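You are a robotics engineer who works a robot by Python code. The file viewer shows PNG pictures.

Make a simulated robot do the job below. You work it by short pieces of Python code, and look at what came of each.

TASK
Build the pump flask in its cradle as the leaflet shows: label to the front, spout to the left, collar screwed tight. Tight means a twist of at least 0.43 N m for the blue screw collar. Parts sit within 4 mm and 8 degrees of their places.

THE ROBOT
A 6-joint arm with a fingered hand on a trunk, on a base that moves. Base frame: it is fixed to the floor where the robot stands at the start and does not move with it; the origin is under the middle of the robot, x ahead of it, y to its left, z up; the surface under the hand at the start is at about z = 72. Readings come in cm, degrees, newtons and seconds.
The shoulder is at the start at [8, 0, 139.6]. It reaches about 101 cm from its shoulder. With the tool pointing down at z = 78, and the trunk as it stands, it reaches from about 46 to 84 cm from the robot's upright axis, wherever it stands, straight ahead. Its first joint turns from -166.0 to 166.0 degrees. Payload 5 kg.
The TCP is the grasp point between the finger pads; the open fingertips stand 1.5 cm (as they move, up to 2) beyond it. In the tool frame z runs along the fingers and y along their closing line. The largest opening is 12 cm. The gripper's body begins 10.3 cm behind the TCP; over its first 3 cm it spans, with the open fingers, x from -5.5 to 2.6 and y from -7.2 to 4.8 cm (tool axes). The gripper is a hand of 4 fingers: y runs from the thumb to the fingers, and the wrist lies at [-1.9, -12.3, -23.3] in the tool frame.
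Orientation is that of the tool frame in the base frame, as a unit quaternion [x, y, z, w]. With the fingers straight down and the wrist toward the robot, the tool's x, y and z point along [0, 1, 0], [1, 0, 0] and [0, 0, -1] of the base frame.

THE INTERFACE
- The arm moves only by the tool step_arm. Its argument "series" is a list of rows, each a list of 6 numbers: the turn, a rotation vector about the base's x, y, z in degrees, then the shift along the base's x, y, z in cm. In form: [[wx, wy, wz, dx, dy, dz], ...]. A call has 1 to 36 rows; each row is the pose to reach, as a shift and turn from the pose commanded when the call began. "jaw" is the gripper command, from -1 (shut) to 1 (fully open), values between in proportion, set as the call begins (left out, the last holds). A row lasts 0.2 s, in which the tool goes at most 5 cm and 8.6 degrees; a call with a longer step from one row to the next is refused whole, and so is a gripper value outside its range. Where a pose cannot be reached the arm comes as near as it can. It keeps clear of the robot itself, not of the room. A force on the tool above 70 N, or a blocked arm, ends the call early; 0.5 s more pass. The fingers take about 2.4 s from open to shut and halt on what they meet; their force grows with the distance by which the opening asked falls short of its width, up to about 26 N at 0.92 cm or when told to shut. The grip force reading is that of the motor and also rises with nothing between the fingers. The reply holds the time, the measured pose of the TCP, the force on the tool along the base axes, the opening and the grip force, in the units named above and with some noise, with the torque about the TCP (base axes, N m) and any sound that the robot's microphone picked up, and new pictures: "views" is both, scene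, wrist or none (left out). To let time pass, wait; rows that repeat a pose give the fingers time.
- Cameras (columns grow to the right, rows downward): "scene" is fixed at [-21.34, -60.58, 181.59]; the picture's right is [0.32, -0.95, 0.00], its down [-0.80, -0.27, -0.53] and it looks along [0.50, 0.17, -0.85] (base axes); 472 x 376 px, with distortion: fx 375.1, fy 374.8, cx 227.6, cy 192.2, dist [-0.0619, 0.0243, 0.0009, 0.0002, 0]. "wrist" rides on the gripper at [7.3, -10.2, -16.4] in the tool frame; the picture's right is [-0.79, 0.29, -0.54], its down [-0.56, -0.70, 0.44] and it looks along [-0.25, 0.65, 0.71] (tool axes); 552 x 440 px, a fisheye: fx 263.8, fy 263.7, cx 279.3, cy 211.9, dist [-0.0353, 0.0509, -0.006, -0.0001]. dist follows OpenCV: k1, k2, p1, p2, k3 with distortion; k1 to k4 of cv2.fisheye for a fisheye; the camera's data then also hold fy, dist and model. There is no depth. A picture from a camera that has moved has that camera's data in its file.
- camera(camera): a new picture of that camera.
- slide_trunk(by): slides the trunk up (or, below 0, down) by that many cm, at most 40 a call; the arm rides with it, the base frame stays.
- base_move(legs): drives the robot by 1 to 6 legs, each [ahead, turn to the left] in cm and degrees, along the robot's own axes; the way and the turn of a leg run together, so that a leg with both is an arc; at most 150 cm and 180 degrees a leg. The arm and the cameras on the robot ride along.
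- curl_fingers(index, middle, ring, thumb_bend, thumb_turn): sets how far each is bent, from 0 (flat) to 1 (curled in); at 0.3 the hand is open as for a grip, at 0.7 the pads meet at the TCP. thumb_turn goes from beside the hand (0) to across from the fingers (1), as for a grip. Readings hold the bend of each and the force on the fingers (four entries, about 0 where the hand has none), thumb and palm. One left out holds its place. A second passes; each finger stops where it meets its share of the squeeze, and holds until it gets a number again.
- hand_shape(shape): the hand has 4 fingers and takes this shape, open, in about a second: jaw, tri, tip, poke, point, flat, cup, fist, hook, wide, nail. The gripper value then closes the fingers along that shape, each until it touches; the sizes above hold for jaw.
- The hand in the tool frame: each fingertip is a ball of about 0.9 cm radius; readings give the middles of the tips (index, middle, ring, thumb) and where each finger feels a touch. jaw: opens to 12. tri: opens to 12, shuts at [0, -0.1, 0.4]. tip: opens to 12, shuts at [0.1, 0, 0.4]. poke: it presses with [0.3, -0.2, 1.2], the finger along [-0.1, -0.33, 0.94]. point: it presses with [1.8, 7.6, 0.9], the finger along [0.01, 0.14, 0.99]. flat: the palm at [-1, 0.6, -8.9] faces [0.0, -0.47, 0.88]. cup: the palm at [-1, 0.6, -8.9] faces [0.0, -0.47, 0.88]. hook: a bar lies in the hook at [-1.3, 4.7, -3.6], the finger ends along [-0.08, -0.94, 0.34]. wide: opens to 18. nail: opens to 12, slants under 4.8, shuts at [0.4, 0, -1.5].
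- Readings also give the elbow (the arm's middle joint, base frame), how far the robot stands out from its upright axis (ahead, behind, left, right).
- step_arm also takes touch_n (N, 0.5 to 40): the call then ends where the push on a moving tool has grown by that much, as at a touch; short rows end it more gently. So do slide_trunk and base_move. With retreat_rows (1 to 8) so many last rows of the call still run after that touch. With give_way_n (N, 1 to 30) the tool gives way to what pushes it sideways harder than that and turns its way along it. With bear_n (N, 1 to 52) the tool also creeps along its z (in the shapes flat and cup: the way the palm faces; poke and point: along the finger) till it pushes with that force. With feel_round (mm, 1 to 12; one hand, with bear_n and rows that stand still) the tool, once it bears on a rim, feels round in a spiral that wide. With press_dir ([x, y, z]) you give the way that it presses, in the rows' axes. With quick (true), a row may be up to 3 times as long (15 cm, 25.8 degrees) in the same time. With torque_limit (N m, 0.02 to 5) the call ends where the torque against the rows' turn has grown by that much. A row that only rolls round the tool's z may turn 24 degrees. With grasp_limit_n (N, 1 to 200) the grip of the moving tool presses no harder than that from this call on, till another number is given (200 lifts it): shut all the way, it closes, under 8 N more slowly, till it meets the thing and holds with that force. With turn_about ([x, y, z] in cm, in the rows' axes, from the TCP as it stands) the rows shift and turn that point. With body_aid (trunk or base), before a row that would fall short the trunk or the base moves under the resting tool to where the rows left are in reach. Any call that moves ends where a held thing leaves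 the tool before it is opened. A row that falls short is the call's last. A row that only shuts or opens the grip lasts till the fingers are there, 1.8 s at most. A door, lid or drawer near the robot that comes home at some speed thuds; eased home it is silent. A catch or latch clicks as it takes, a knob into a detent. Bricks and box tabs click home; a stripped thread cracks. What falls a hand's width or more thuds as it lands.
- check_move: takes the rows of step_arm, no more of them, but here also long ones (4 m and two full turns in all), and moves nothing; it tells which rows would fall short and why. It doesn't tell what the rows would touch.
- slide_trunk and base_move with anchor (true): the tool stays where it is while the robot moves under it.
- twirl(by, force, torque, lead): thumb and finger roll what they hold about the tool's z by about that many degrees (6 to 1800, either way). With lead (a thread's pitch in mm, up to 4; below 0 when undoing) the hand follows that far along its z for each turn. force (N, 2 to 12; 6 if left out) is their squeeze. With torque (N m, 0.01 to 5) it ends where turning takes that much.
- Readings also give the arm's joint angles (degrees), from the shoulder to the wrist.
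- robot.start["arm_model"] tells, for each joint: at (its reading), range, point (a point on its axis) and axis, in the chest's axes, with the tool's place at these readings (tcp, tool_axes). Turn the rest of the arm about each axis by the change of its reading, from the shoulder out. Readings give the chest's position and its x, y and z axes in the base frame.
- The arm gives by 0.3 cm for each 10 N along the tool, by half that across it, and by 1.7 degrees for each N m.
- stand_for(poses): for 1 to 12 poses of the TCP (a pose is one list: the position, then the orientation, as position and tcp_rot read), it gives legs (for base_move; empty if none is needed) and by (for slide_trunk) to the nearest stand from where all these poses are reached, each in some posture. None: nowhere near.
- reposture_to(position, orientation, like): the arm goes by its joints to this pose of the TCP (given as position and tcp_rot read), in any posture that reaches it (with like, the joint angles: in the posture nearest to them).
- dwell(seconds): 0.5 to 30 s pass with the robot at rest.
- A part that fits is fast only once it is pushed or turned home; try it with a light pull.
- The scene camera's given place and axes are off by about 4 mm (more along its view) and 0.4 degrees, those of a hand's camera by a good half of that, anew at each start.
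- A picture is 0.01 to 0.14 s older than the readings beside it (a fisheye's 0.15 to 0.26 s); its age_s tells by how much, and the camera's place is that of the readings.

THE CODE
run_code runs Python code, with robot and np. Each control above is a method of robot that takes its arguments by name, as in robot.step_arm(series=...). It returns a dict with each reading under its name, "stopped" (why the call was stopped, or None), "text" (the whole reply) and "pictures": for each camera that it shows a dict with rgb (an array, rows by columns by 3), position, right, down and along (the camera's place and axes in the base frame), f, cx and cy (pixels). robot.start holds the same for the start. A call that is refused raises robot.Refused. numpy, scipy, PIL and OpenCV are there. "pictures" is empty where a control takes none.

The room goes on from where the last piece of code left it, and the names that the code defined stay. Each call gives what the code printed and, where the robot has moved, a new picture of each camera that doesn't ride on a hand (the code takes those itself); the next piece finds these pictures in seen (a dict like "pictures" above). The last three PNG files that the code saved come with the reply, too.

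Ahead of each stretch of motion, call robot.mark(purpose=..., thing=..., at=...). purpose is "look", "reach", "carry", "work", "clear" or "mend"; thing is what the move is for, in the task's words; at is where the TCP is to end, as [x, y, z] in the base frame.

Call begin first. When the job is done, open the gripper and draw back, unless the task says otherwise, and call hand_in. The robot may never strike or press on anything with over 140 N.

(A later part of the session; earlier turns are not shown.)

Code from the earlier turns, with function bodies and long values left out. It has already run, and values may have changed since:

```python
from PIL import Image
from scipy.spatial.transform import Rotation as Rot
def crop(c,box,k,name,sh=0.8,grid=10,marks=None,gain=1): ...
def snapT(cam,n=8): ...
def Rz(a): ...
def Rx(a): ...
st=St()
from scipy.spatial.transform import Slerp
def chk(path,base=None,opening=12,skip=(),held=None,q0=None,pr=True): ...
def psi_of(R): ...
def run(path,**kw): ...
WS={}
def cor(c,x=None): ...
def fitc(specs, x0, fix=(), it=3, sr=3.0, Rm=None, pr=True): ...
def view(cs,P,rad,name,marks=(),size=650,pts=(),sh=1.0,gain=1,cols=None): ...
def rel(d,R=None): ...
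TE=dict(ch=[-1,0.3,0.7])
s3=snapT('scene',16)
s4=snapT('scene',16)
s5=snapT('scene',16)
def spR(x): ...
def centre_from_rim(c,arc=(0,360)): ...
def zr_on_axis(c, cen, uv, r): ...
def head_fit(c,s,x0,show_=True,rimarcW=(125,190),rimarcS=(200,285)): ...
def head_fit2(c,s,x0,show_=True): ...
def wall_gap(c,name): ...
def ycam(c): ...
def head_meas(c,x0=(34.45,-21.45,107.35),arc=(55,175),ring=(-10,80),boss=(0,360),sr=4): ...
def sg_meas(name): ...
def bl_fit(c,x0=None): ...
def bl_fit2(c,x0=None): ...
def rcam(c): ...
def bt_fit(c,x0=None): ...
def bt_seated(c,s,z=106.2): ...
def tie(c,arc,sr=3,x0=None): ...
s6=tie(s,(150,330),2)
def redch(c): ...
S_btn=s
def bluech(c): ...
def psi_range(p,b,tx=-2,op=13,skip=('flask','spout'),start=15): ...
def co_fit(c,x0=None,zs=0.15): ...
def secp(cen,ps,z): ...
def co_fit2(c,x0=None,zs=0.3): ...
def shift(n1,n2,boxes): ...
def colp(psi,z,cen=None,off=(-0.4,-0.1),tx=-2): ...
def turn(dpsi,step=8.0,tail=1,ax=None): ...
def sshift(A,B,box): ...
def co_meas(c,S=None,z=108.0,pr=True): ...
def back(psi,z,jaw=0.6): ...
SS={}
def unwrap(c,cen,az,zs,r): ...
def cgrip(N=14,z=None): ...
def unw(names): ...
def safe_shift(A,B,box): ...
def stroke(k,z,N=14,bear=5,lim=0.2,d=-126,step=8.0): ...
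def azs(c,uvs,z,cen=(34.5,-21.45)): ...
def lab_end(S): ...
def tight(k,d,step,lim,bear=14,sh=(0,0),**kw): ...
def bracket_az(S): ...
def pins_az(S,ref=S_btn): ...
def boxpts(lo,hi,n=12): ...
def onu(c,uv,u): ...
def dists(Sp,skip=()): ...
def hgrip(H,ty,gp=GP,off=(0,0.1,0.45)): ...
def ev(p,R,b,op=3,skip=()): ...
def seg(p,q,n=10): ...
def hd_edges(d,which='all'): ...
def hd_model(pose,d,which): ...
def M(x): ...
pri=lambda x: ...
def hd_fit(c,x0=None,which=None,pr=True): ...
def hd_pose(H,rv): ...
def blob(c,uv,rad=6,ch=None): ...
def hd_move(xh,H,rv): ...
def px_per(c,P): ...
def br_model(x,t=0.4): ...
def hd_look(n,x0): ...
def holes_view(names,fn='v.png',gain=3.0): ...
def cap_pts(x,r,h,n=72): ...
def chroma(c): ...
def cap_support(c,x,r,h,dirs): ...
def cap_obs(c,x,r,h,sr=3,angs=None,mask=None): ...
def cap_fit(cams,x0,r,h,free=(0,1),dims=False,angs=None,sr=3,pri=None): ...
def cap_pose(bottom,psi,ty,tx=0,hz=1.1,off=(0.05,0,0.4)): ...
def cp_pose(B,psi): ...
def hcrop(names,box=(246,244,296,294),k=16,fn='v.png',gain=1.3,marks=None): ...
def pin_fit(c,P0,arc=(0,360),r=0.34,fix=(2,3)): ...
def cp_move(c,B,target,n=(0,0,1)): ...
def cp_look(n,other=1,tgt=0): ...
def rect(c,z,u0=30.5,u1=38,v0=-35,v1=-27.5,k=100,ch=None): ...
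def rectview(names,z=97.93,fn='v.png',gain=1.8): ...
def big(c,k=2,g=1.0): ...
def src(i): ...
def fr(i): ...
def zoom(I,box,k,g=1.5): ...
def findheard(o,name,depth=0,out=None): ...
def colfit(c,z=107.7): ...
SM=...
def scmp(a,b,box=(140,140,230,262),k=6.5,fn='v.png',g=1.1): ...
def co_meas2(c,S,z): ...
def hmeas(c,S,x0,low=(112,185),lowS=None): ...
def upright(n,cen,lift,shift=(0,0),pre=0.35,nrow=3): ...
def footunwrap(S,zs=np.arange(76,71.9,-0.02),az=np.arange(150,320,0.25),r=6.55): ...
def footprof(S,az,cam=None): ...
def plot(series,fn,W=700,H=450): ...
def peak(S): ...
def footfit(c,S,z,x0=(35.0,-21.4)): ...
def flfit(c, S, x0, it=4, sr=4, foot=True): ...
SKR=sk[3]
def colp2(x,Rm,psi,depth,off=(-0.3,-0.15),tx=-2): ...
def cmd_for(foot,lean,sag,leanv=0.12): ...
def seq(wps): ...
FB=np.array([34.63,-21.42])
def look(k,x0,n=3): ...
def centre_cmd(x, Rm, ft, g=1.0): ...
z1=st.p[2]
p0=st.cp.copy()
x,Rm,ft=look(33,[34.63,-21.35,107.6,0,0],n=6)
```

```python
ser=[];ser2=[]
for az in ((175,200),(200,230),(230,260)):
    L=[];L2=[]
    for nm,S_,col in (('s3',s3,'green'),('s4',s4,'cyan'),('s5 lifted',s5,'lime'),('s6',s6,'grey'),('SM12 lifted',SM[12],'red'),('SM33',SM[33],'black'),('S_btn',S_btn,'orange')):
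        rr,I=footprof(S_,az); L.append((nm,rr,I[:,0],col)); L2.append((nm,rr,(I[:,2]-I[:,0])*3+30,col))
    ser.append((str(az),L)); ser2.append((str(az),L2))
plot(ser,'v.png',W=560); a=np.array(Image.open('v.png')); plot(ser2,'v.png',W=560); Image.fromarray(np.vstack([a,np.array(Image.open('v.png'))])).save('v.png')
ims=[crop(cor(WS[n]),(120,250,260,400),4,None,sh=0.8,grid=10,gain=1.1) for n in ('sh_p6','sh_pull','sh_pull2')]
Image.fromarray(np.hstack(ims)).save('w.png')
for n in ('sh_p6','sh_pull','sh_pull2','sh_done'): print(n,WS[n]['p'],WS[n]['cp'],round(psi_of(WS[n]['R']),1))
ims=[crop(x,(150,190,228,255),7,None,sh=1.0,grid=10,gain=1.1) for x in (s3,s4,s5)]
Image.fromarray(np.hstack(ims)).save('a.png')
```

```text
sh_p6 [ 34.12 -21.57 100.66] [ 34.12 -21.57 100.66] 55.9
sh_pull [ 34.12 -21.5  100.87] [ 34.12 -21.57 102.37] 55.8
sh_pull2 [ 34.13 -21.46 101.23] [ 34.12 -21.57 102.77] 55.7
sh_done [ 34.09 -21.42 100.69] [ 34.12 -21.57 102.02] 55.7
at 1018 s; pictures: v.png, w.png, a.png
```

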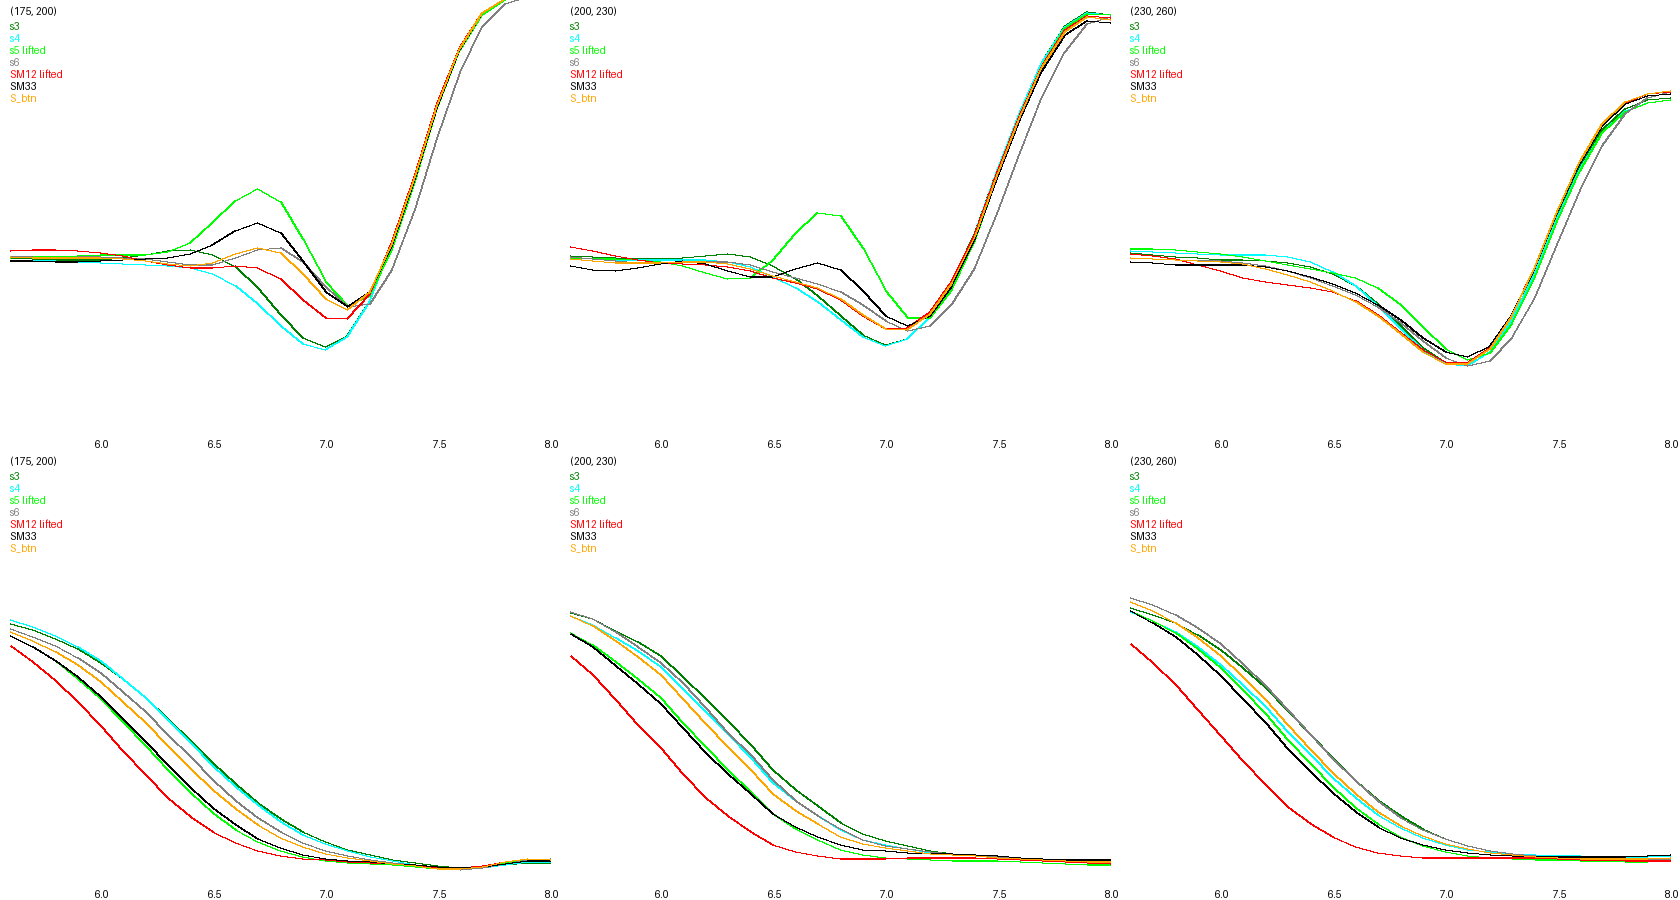

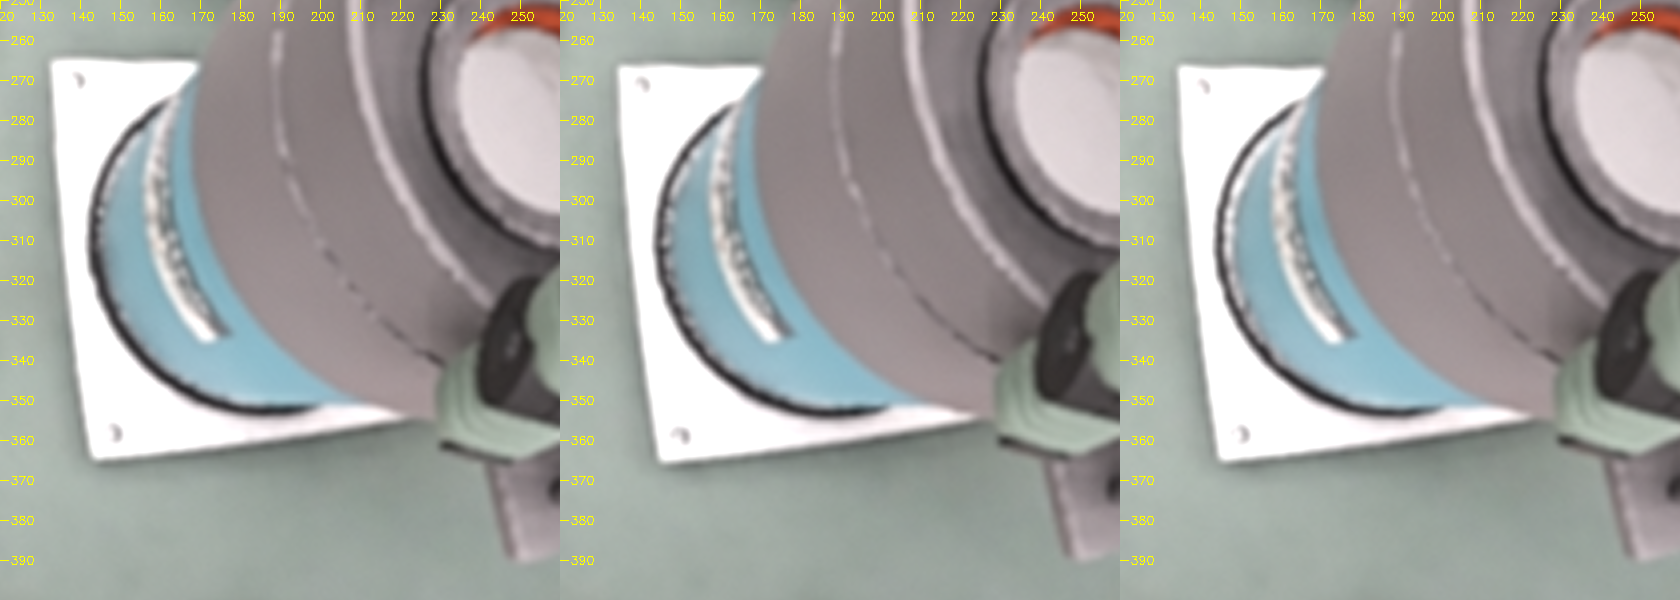

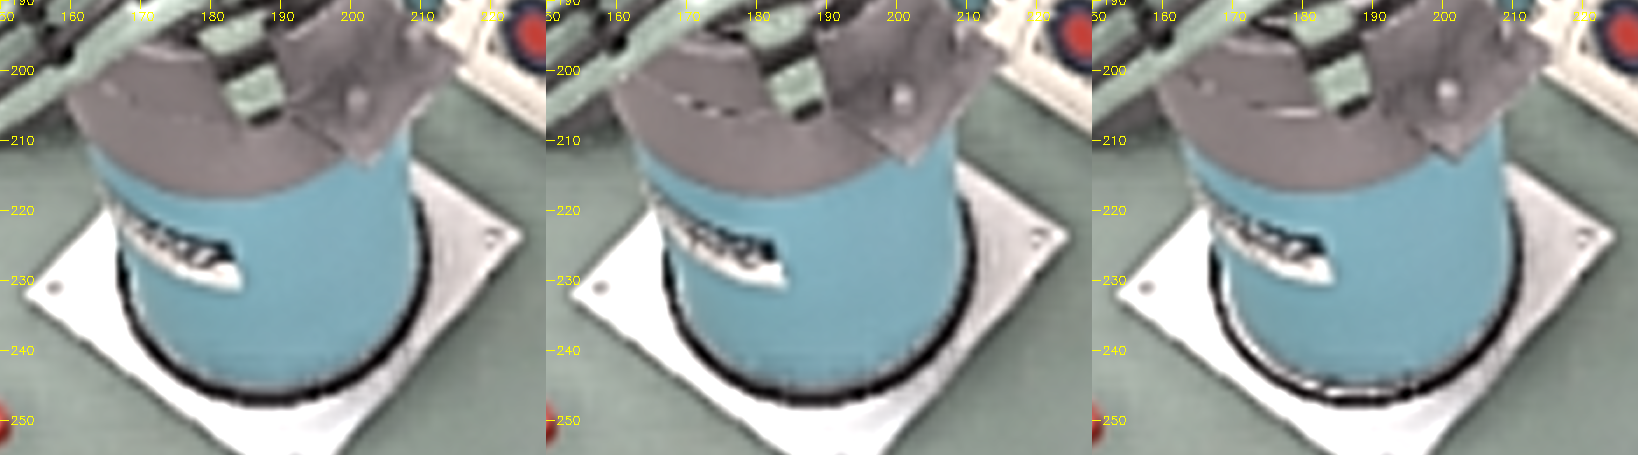

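```python
zq=st.p[2]
r=run([rel([-0.04*z,0.0,z]) for z in (0.5,1.0,1.5,1.9,2.2,2.45,2.45,2.45,2.45)]); print('rose',round(st.p[2]-zq,2),st.r.get('mean force'),st.r.get('touch'))
x,Rm,ft=look(34,[34.63,-21.35,107.7,0,0],n=3)
for k in range(3):
    if ft[2]>74.15 or st.r['mean force'][2]<-15: break
    r=run([rel([0,0,z]) for z in (0.15,0.3,0.3,0.3,0.3)]); print('rose',round(st.p[2]-zq,2),st.r.get('mean force'),st.r.get('touch'))
    x,Rm,ft=look(35+k,[34.63,-21.35,x[2]+0.15,0,0],n=3); kk=35+k
print('peak',peak(SM[kk]))
scmp(SM[32],SM[kk])
ims=[crop(x_,(163,222,215,252),11,None,sh=1.0,grid=10,gain=1.2) for x_ in (SM[32],SM[16],SM[kk])]
Image.fromarray(np.hstack(ims)).save('a.png')
```

```text
t1019.4 p [ 34.79 -20.77 106.84] psi -1.5 z [0.048, -0.016, -0.999] F [-2.47 -0.8   0.7 ] M [0.07 0.23 0.08] w 11.58 g 24.0 ff [18.4, 10.7, 3.9, 0.0, 36.2, 0.1] stop: None | []
rose 0.32 [-2.53, 0.12, 0.42] [[0.83, 6.33, -0.57], [-1.42, 6.32, 0.3], [-3.43, 5.77, -0.03], [0.2, -6.27, -0.94]]
fit [ 34.68 -21.23 107.84  -0.27   0.06] [] normal [0.001, 0.005, 1.0] [(30, 0.12), (26, 0.12), (30, 0.19), (39, 0.13), (29, 0.12)]
    top [ 34.68 -21.23 107.84] foot [ 34.65 -21.38  73.94] lean [0.06 0.27]
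t1020.5 p [ 34.8  -20.83 106.86] psi -1.7 z [0.045, -0.016, -0.999] F [-2.38 -0.46 -2.9 ] M [0.14 0.32 0.06] w 11.57 g 23.5 ff [19.4, 11.9, 4.0, 0.0, 38.4, 0.0] stop: None | []
rose 0.34 [-2.61, -0.11, -2.64] [[0.82, 6.31, -0.54], [-1.4, 6.36, 0.28], [-3.42, 5.82, 0.02], [0.21, -6.08, -1.03]]
fit [ 34.71 -21.17 107.9   -0.25   0.31] [] normal [0.005, 0.004, 1.0] [(30, 0.13), (26, 0.12), (30, 0.13), (39, 0.25), (29, 0.12)]
    top [ 34.71 -21.17 107.9 ] foot [ 34.53 -21.32  74.  ] lean [0.31 0.25]
t1021.6 p [ 34.99 -20.94 107.16] psi -1.8 z [0.045, -0.016, -0.999] F [-0.28  0.22 -7.7 ] M [0.16 0.2  0.01] w 11.41 g 24.0 ff [18.3, 12.1, 4.8, 0.0, 36.2, 0.1] stop: None | []
rose 0.64 [-0.71, 0.2, -7.57] [[0.84, 6.41, -0.25], [-1.45, 6.41, 0.37], [-3.36, 5.78, 0.06], [0.14, -6.04, -0.92]]
fit [ 35.2  -21.29 107.82  -0.28   0.61] [] normal [0.011, 0.005, 1.0] [(30, 0.13), (26, 0.12), (30, 0.18), (39, 0.24), (29, 0.09)]
    top [ 35.2  -21.29 107.82] foot [ 34.84 -21.46  73.92] lean [0.61 0.28]
t1022.7 p [ 34.85 -20.93 107.44] psi -1.8 z [0.048, -0.016, -0.999] F [-0.34  0.73 -8.2 ] M [0.16 0.2  0.01] w 11.41 g 24.1 ff [18.4, 12.0, 4.4, 0.1, 35.5, 0.0] stop: None | []
rose 0.92 [-0.7, 0.4, -7.23] [[0.77, 6.31, -0.34], [-1.42, 6.32, 0.38], [-3.29, 5.85, 0.02], [0.23, -6.13, -0.96]]
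fit [ 35.07 -21.19 108.14  -0.25   0.74] [] normal [0.013, 0.004, 1.0] [(30, 0.12), (26, 0.12), (30, 0.13), (39, 0.12), (29, 0.12)]
    top [ 35.07 -21.19 108.14] foot [ 34.63 -21.34  74.24] lean [0.74 0.25]
peak 114.8
at 1023 s; pictures: scene, v.png, a.png
```

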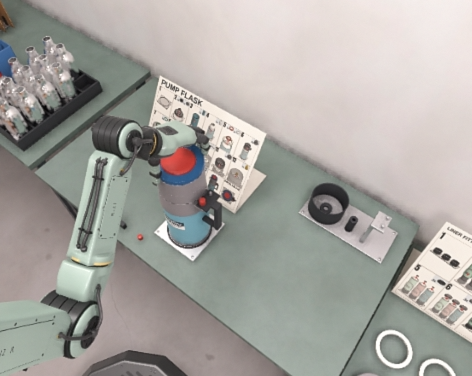

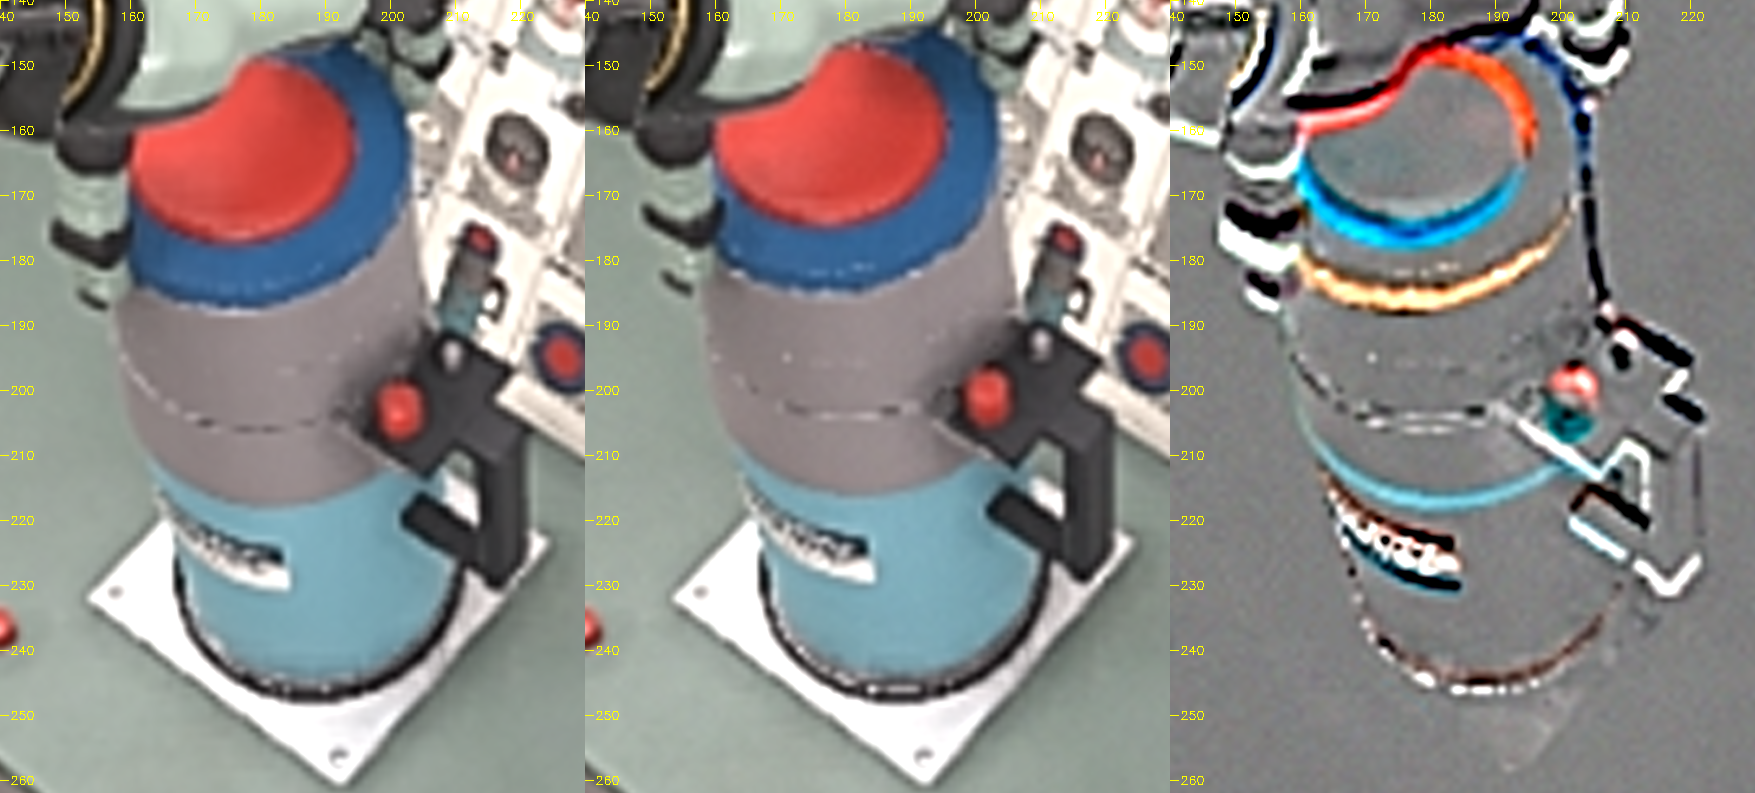

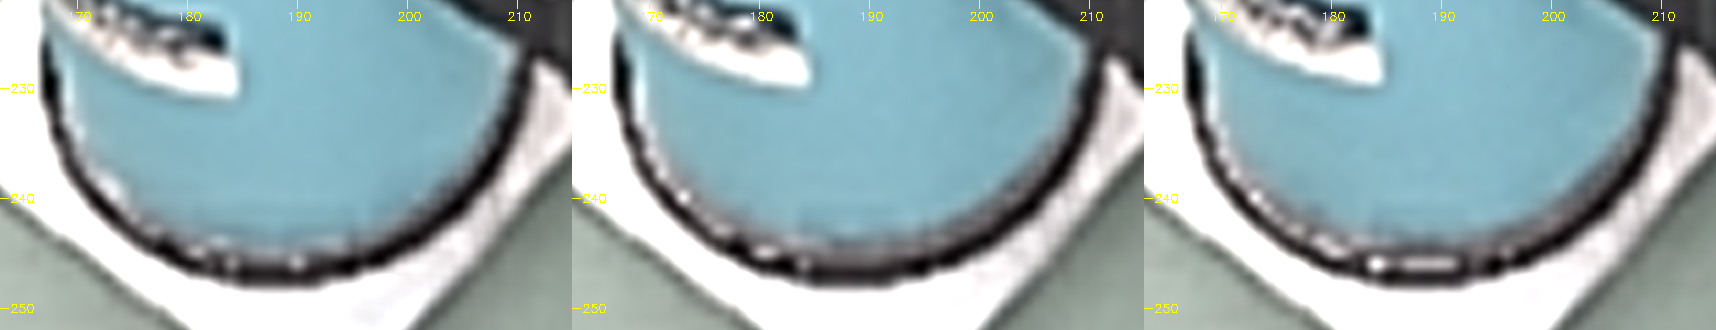

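```python
FB=np.array([34.66,-21.35])
Z=Rz(-1.8); c0=np.r_[35.0,-21.2,0]; pb=c0+Z@(st.cp-c0)+[-0.35,-0.12,0]; Rb=Rx(0.4)@Z@st.cR
sl=Slerp([0,1],Rot.from_matrix([st.cR,Rb])); P=[]
for t,d in ((0.4,0.4),(0.8,1.0),(1,1.8),(1,2.7),(1,3.5),(1,4.0),(1,4.1),(1,4.1),(1,4.1)): P.append((st.cp+(pb-st.cp)*t+[0,0,d],sl(t).as_matrix()))
oo=chk(P,opening=13,skip=('flask','dome'))
if not oo['bad']:
    r=run(P); print(r.get('touch'),r.get('mean force'))
    x,Rm,ft=look(40,[34.7,-21.33,112.2,0,0],n=4)
    scmp(SM[32],SM[40],box=(140,130,230,262))
    ims=[crop(SM[40],(160,212,218,252),14,None,sh=1.0,grid=10,gain=1.2),crop(cor(WS['m40']),(130,300,210,380),7,None,sh=1.0,grid=10,gain=1.2)]
    Image.fromarray(np.hstack(ims)).save('a.png')
```

```text
rows 9 bad [] col 6.9 maxdq 2.6 qend [-22.  16.   0. 117. -16. -96.  18.] 
   [(('hand', 'spout'), (11.2, 0)), (('hand', 'bracket'), (12.5, 0)), (('hand', 'grip'), (14.6, 0)), (('hand', 'leaflet'), (22.0, 0)), (('arm', 'bracket'), (29.0, 0))]
t1024.9 p [ 34.43 -21.05 111.58] psi -3.7 z [0.047, -0.011, -0.999] F [ 0.13  0.25 -7.9 ] M [ 0.11 -0.01 -0.03] w 11.41 g 24.0 ff [18.8, 12.1, 4.6, 0.0, 34.7, 0.1] stop: None | []
[[0.82, 6.42, -0.32], [-1.49, 6.39, 0.33], [-3.29, 5.82, 0.03], [0.18, -6.1, -0.87]] [-0.12, 0.12, -7.53]
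fit [ 34.59 -21.49 112.32  -0.18   0.59] [] normal [0.01, 0.003, 1.0] [(30, 0.13), (26, 0.0), (30, 0.19), (39, 0.12), (29, 0.13)]
    top [ 34.59 -21.49 112.32] foot [ 34.24 -21.6   78.42] lean [0.59 0.18]
at 1025 s; pictures: scene, v.png, a.png
```

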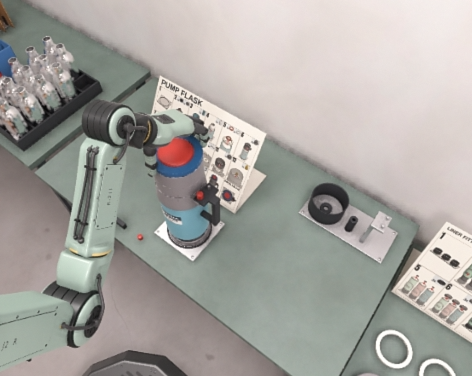

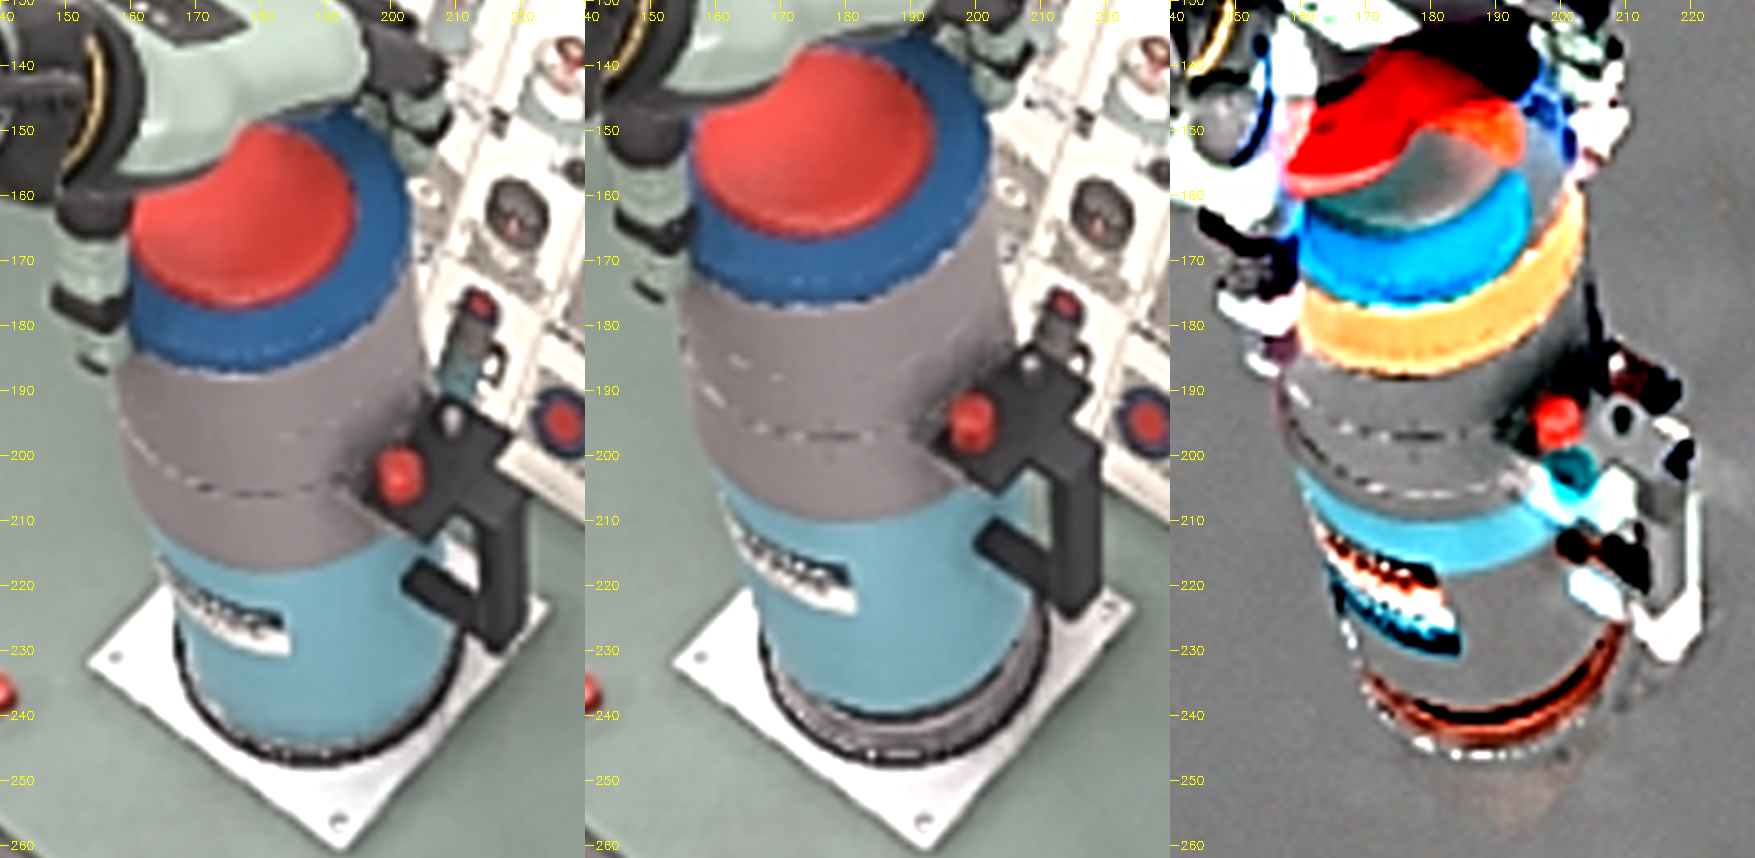

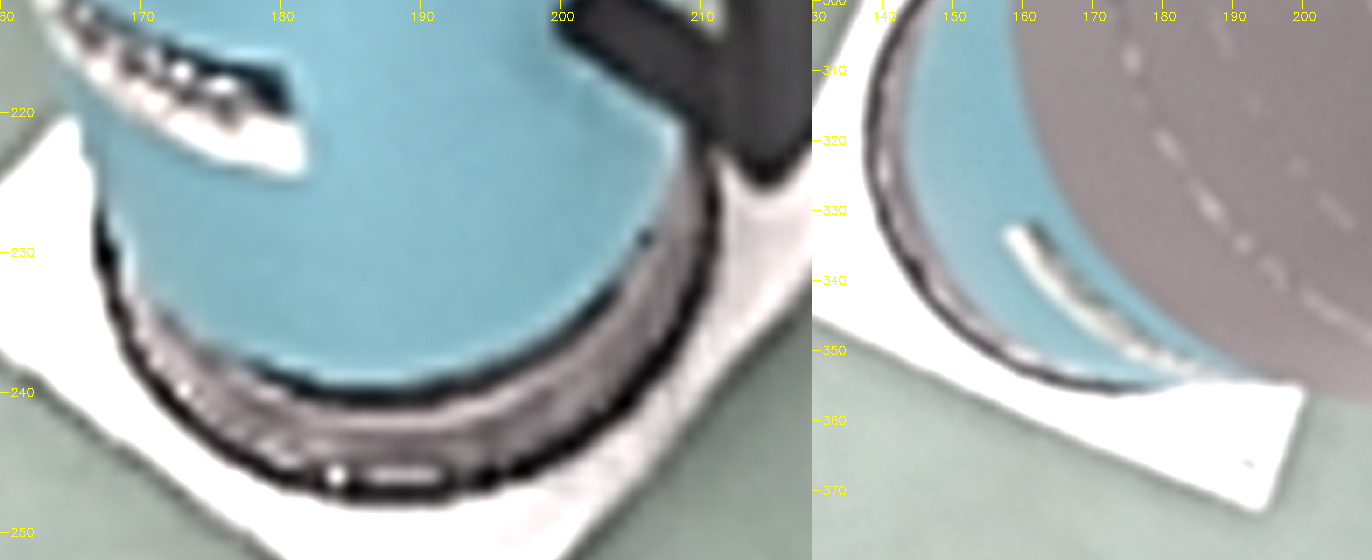

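```python
pe,Re=centre_cmd(x,Rm,ft,1.0); h=ft[2]-75.45
r=run([(pe-[0,0,d],Re) for d in list(np.linspace(0.3,h,7))+[h,h]],touch_n=5); print(r.get('touch'))
if not r['stopped']:
    snapT('wrist',6)
    x,Rm,ft=look(41,[34.66,-21.35,109.35,0,0],n=5)
    if np.linalg.norm(ft[:2]-FB)<0.6:
        pe,Re=centre_cmd(x,Rm,ft,1.0); print((pe-st.cp).round(2))
        h=ft[2]-73.83
        ds=[0.0,0.15]+list(np.arange(0.35,h+0.45,0.2))+[h+0.5]*2
        r=run([(pe-[0,0,d],Re) for d in ds],touch_n=12); print(r.get('touch'))
snapT('wrist',6)
x,Rm,ft=look(42,[34.66,-21.35,st.p[2]+0.7,0,0],n=8); print('label',lab_end(SM[42]))
scmp(SM[32],SM[42])
```

```text
t1026.9 p [ 34.63 -20.99 108.47] psi -3.6 z [0.055, -0.01, -0.998] F [ 0.19 -0.25 -7.8 ] M [0.11 0.08 0.02] w 11.49 g 23.9 ff [19.0, 11.5, 4.7, 0.0, 34.9, 0.0] stop: None | []
[[0.74, 6.41, -0.31], [-1.42, 6.37, 0.42], [-3.28, 5.8, -0.05], [0.17, -6.09, -0.91]]
fit [ 34.88 -21.39 109.17  -0.43   0.11] [] normal [0.002, 0.008, 1.0] [(30, 0.13), (25, 0.12), (30, 0.13), (39, 0.13), (29, 0.11)]
    top [ 34.88 -21.39 109.17] foot [ 34.81 -21.64  75.27] lean [0.11 0.43]
[-0.22  0.03  0.  ]
t1029.5 p [ 34.64 -20.96 106.91] psi -3.9 z [0.06, -0.001, -0.998] F [ 0.38 -0.51  2.1 ] M [ 0.11  0.15 -0.01] w 11.5 g 23.5 ff [20.9, 11.5, 5.0, 0.0, 36.2, 0.1] stop: None | []
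[[0.77, 6.29, -0.3], [-1.44, 6.39, 0.43], [-3.3, 5.77, -0.04], [0.15, -6.14, -0.89]]
fit [ 34.58 -21.29 107.74  -0.22  -0.18] [] normal [-0.003, 0.004, 1.0] [(30, 0.13), (25, 0.25), (30, 0.14), (39, 0.01), (29, 0.11)]
    top [ 34.58 -21.29 107.74] foot [ 34.68 -21.42  73.84] lean [-0.18  0.22]
label 214.7
at 1030 s; pictures: scene, v.png
```

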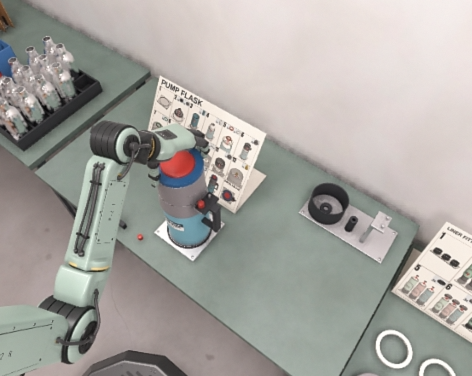

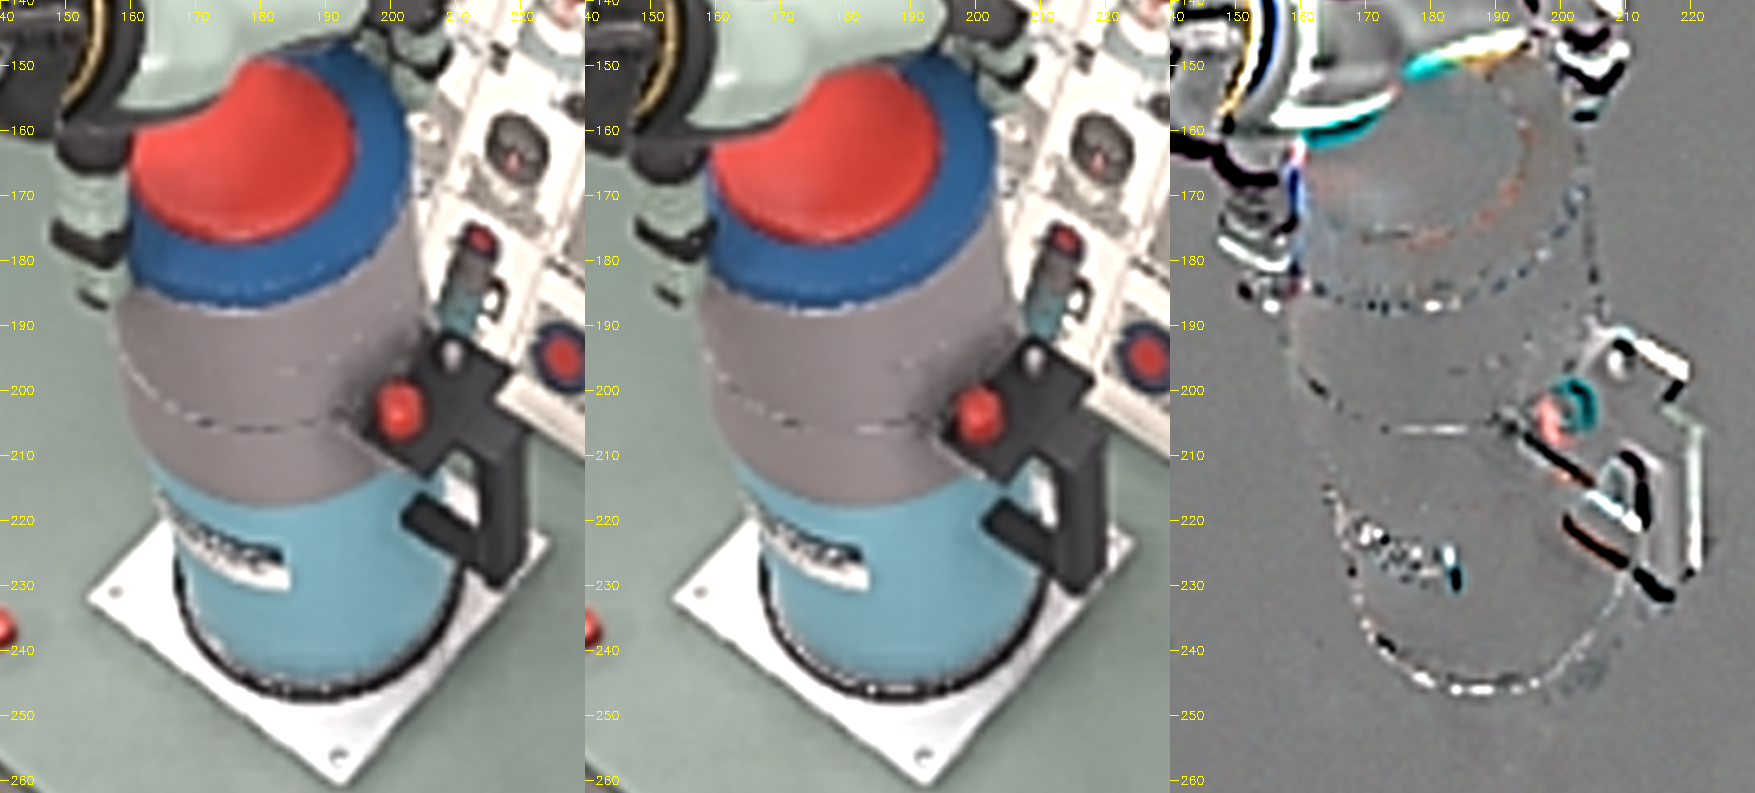

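```python
z1=st.p[2]; p0=st.cp.copy(); Pseat=(p0.copy(),st.cR.copy())
r=run([(p0+[-0.12*d,-0.02*d,-d],st.cR) for d in (0.25,0.5,0.75,1.0,1.25,1.5,1.7,1.7,1.7,1.7)]); print('sank',round(z1-st.p[2],2),st.r.get('touch'),st.r.get('mean force'))
x,Rm,ft=look(43,[34.63,-21.35,107.65,0,0],n=8); print('label',lab_end(SM[43]))
scmp(SM[42],SM[43])
```

```text
t1031.6 p [ 34.41 -21.03 106.69] psi -3.6 z [0.07, 0.002, -0.998] F [ 1.02  0.44 27.5 ] M [0.06 0.29 0.1 ] w 11.42 g 24.4 ff [22.3, 11.6, 3.6, 0.0, 35.4, 0.0] stop: None | []
sank 0.22 [[0.83, 6.52, -0.38], [-1.37, 6.45, 0.29], [-3.36, 5.96, 0.02], [0.17, -5.98, -1.0]] [1.63, -0.64, 27.74]
fit [ 34.57 -21.28 107.62  -0.15  -0.22] [] normal [-0.004, 0.003, 1.0] [(30, 0.12), (25, 0.25), (30, 0.14), (39, 0.01), (29, 0.12)]
    top [ 34.57 -21.28 107.62] foot [ 34.7  -21.37  73.72] lean [-0.22  0.15]
label 214.7
at 1032 s; pictures: scene, v.png
```

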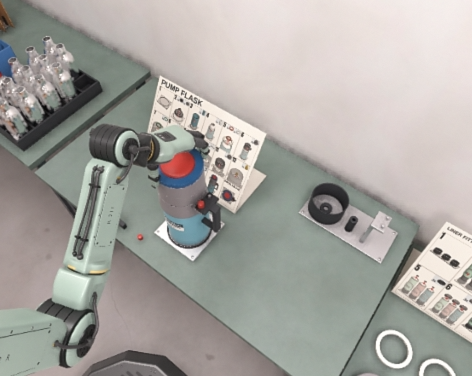

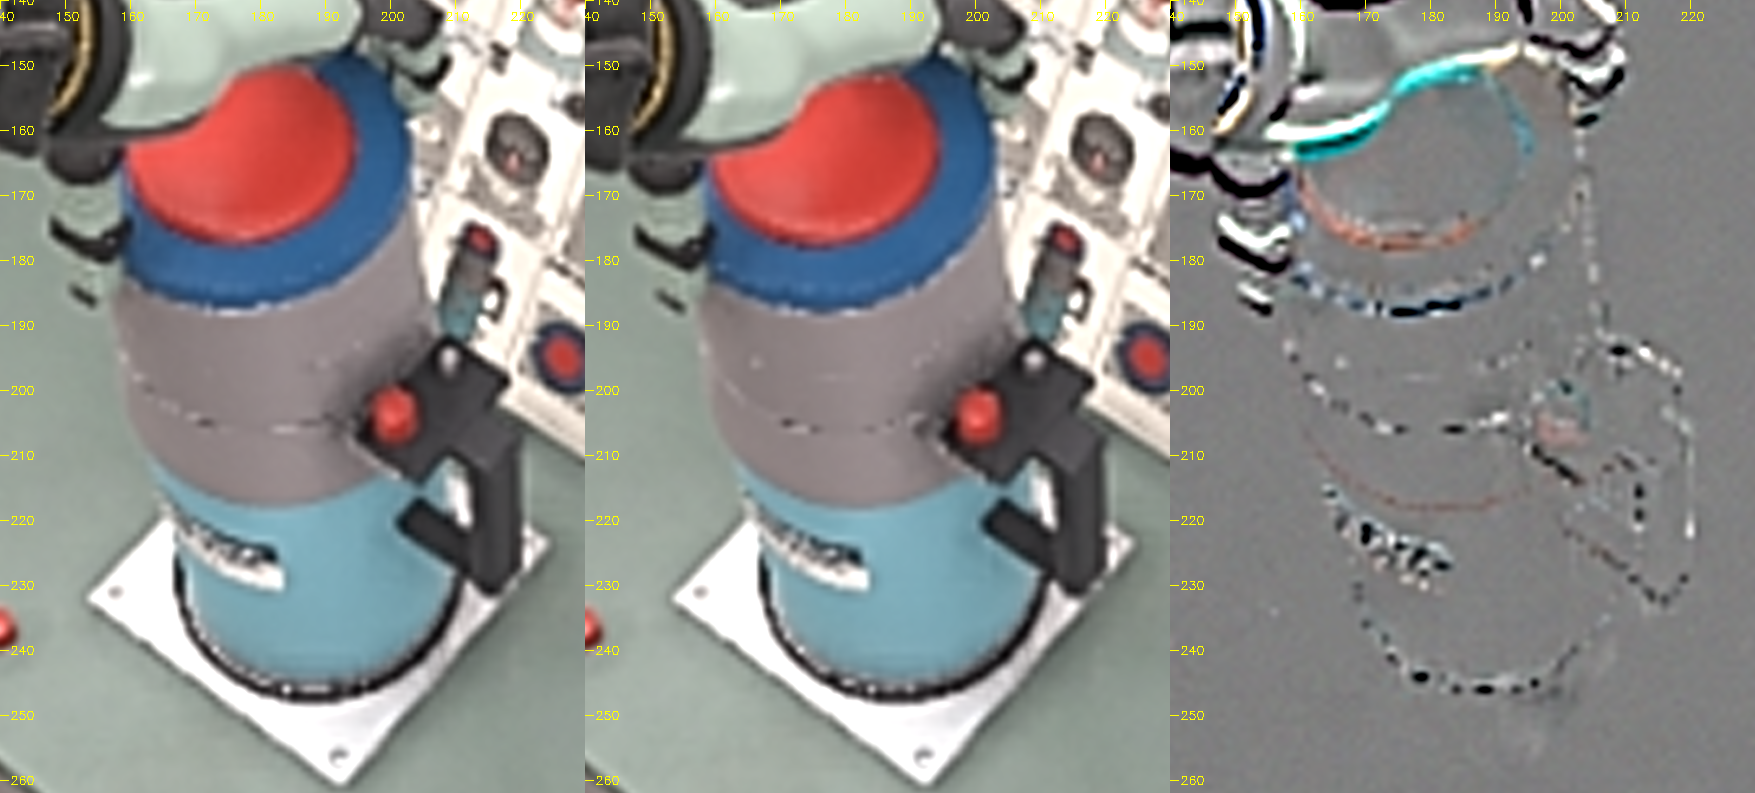

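```python
zq=st.p[2]; p0,R0_=Pseat
r=run([(p0+[0.12*min(d,0),0,d],R0_) for d in (-1.2,-0.7,-0.2,0.3,0.65,0.95,0.95,0.95,0.95,0.95)]); print('rose',round(st.p[2]-zq,2),st.r.get('mean force'),st.r.get('touch'))
x,Rm,ft=look(44,[34.63,-21.35,108.1,0,0],n=5); print('peak',peak(SM[44]))
ims=[crop(x_,(163,222,215,252),11,None,sh=1.0,grid=10,gain=1.2) for x_ in (SM[42],SM[44],s5)]
Image.fromarray(np.hstack(ims)).save('a.png')
```

```text
t1033.7 p [ 34.59 -20.95 107.65] psi -3.6 z [0.063, -0.001, -0.998] F [-0.48 -0.15 -7.8 ] M [0.11 0.07 0.03] w 11.39 g 24.0 ff [17.4, 11.9, 4.1, 0.0, 33.4, 0.1] stop: None | []
rose 0.96 [0.1, 0.11, -7.33] [[0.78, 6.38, -0.22], [-1.4, 6.5, 0.42], [-3.37, 5.88, 0.04], [0.28, -5.98, -0.8]]
fit [ 34.82 -21.21 108.13  -0.31   0.09] [] normal [0.002, 0.005, 1.0] [(30, 0.07), (25, 0.12), (30, 0.13), (39, 0.12), (29, 0.14)]
    top [ 34.82 -21.21 108.13] foot [ 34.76 -21.39  74.23] lean [0.09 0.31]
peak 105.6
at 1034 s; pictures: scene, a.png
```

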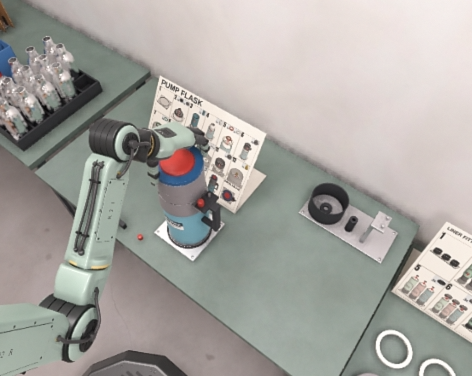

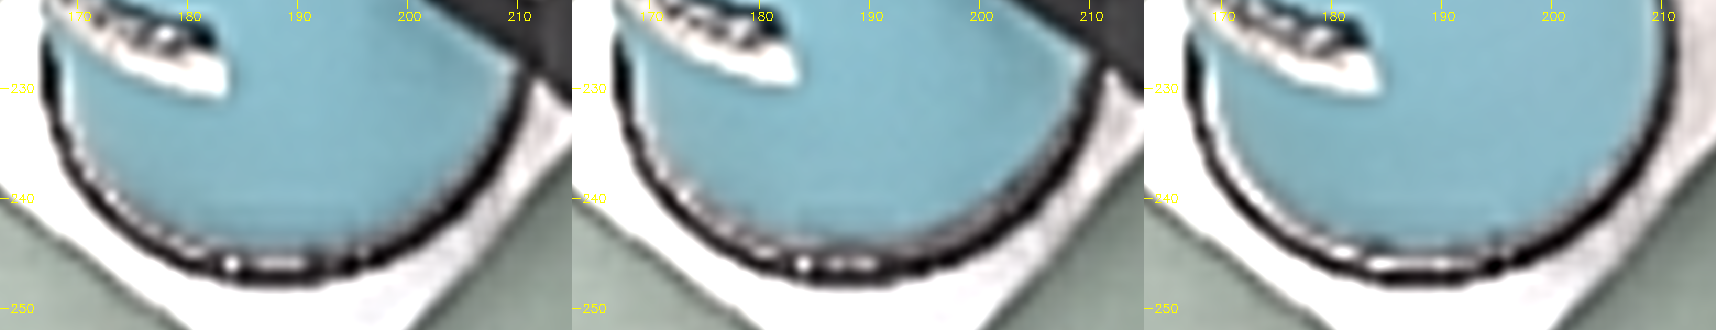

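```python
r=run([(p0+[0,0,d],R0_) for d in (0.7,0.4,0.15,0.0,0.0)])
def zfit(c,x0=(34.6,-21.4,92.0)):
    ring=fitc([(c,'e+',(105,255),dict(step=2))],[34.47,-21.47,72.75,7.5],fix=(2,3),sr=2.5,pr=False)[0]
    d=dict(c); d['position']=c['position']+np.r_[34.47-ring[0],-21.47-ring[1],0]
    sk=fitc([(d,'e+',(122,238),dict(step=1.5,**TE))],[*x0,SKR],fix=(3,),sr=3,pr=False)[0]
    fo=fitc([(d,'e-',(115,245),dict(step=1.5,**TE))],[34.6,-21.4,73.8,6.6],fix=(2,3),sr=3,pr=False)[0]
    print('cam',c['position'].round(2),'ring',ring[:2].round(2),'skirt',sk[:3].round(2),'foot',fo[:2].round(2)); return sk
print(TE)
for n in ('cp_10','cp_11','cp_12','k0','k1','k3','k4'): print(n,end=' '); zfit(WS[n])
view([WS['cp_1'],WS['cp_2'],WS['cp_3'],WS['cp_4']],np.array([30,-20,74]),6,'v.png',size=700,gain=1.2)
for n in ('cp_0','cp_1','cp_2','cp_3','cp_4'): print(n,WS[n]['position'].round(1))
```

```text
t1034.8 p [ 34.42 -20.97 106.94] psi -3.7 z [0.063, -0.001, -0.998] F [-0.86 -0.59  0.9 ] M [ 0.14  0.03 -0.03] w 11.4 g 23.4 ff [18.7, 12.2, 4.0, 0.1, 34.6, 0.1] stop: None | []
{'ch': [-1, 0.3, 0.7]}
cp_10 cam [ 23.22 -22.32 116.43] ring [ 34.99 -21.39] skirt [ 34.18 -21.45  92.04] foot [ 34.23 -21.49]
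cp_11 cam [ 23.15 -22.45 117.77] ring [ 34.91 -21.39] skirt [ 34.15 -21.54  92.24] foot [ 34.21 -21.51]
cp_12 cam [ 23.16 -22.4  116.02] ring [ 34.79 -21.43] skirt [ 34.22 -21.5   92.03] foot [ 34.23 -21.47]
k0 cam [ 23.16 -22.4  116.02] ring [ 34.8  -21.41] skirt [ 34.2  -21.51  92.11] foot [ 34.23 -21.5 ]
k1 cam [ 23.15 -22.33 118.52] ring [ 34.91 -21.34] skirt [ 34.15 -21.53  92.5 ] foot [ 34.23 -21.53]
k3 cam [ 23.12 -22.44 118.53] ring [ 34.89 -21.51] skirt [ 34.14 -21.45  92.18] foot [ 34.22 -21.43]
k4 cam [ 23.13 -22.44 118.52] ring [ 34.86 -21.51] skirt [ 34.14 -21.4   92.39] foot [ 34.22 -21.42]
cp_0 [  9.7 -22.3 108.4]
cp_1 [11.8 -9.5 93.2]
cp_2 [11.6 -9.8 90.9]
cp_3 [11.6 -9.8 90.9]
cp_4 [ 23.1 -26.  118.5]
at 1035 s; pictures: scene, v.png
```

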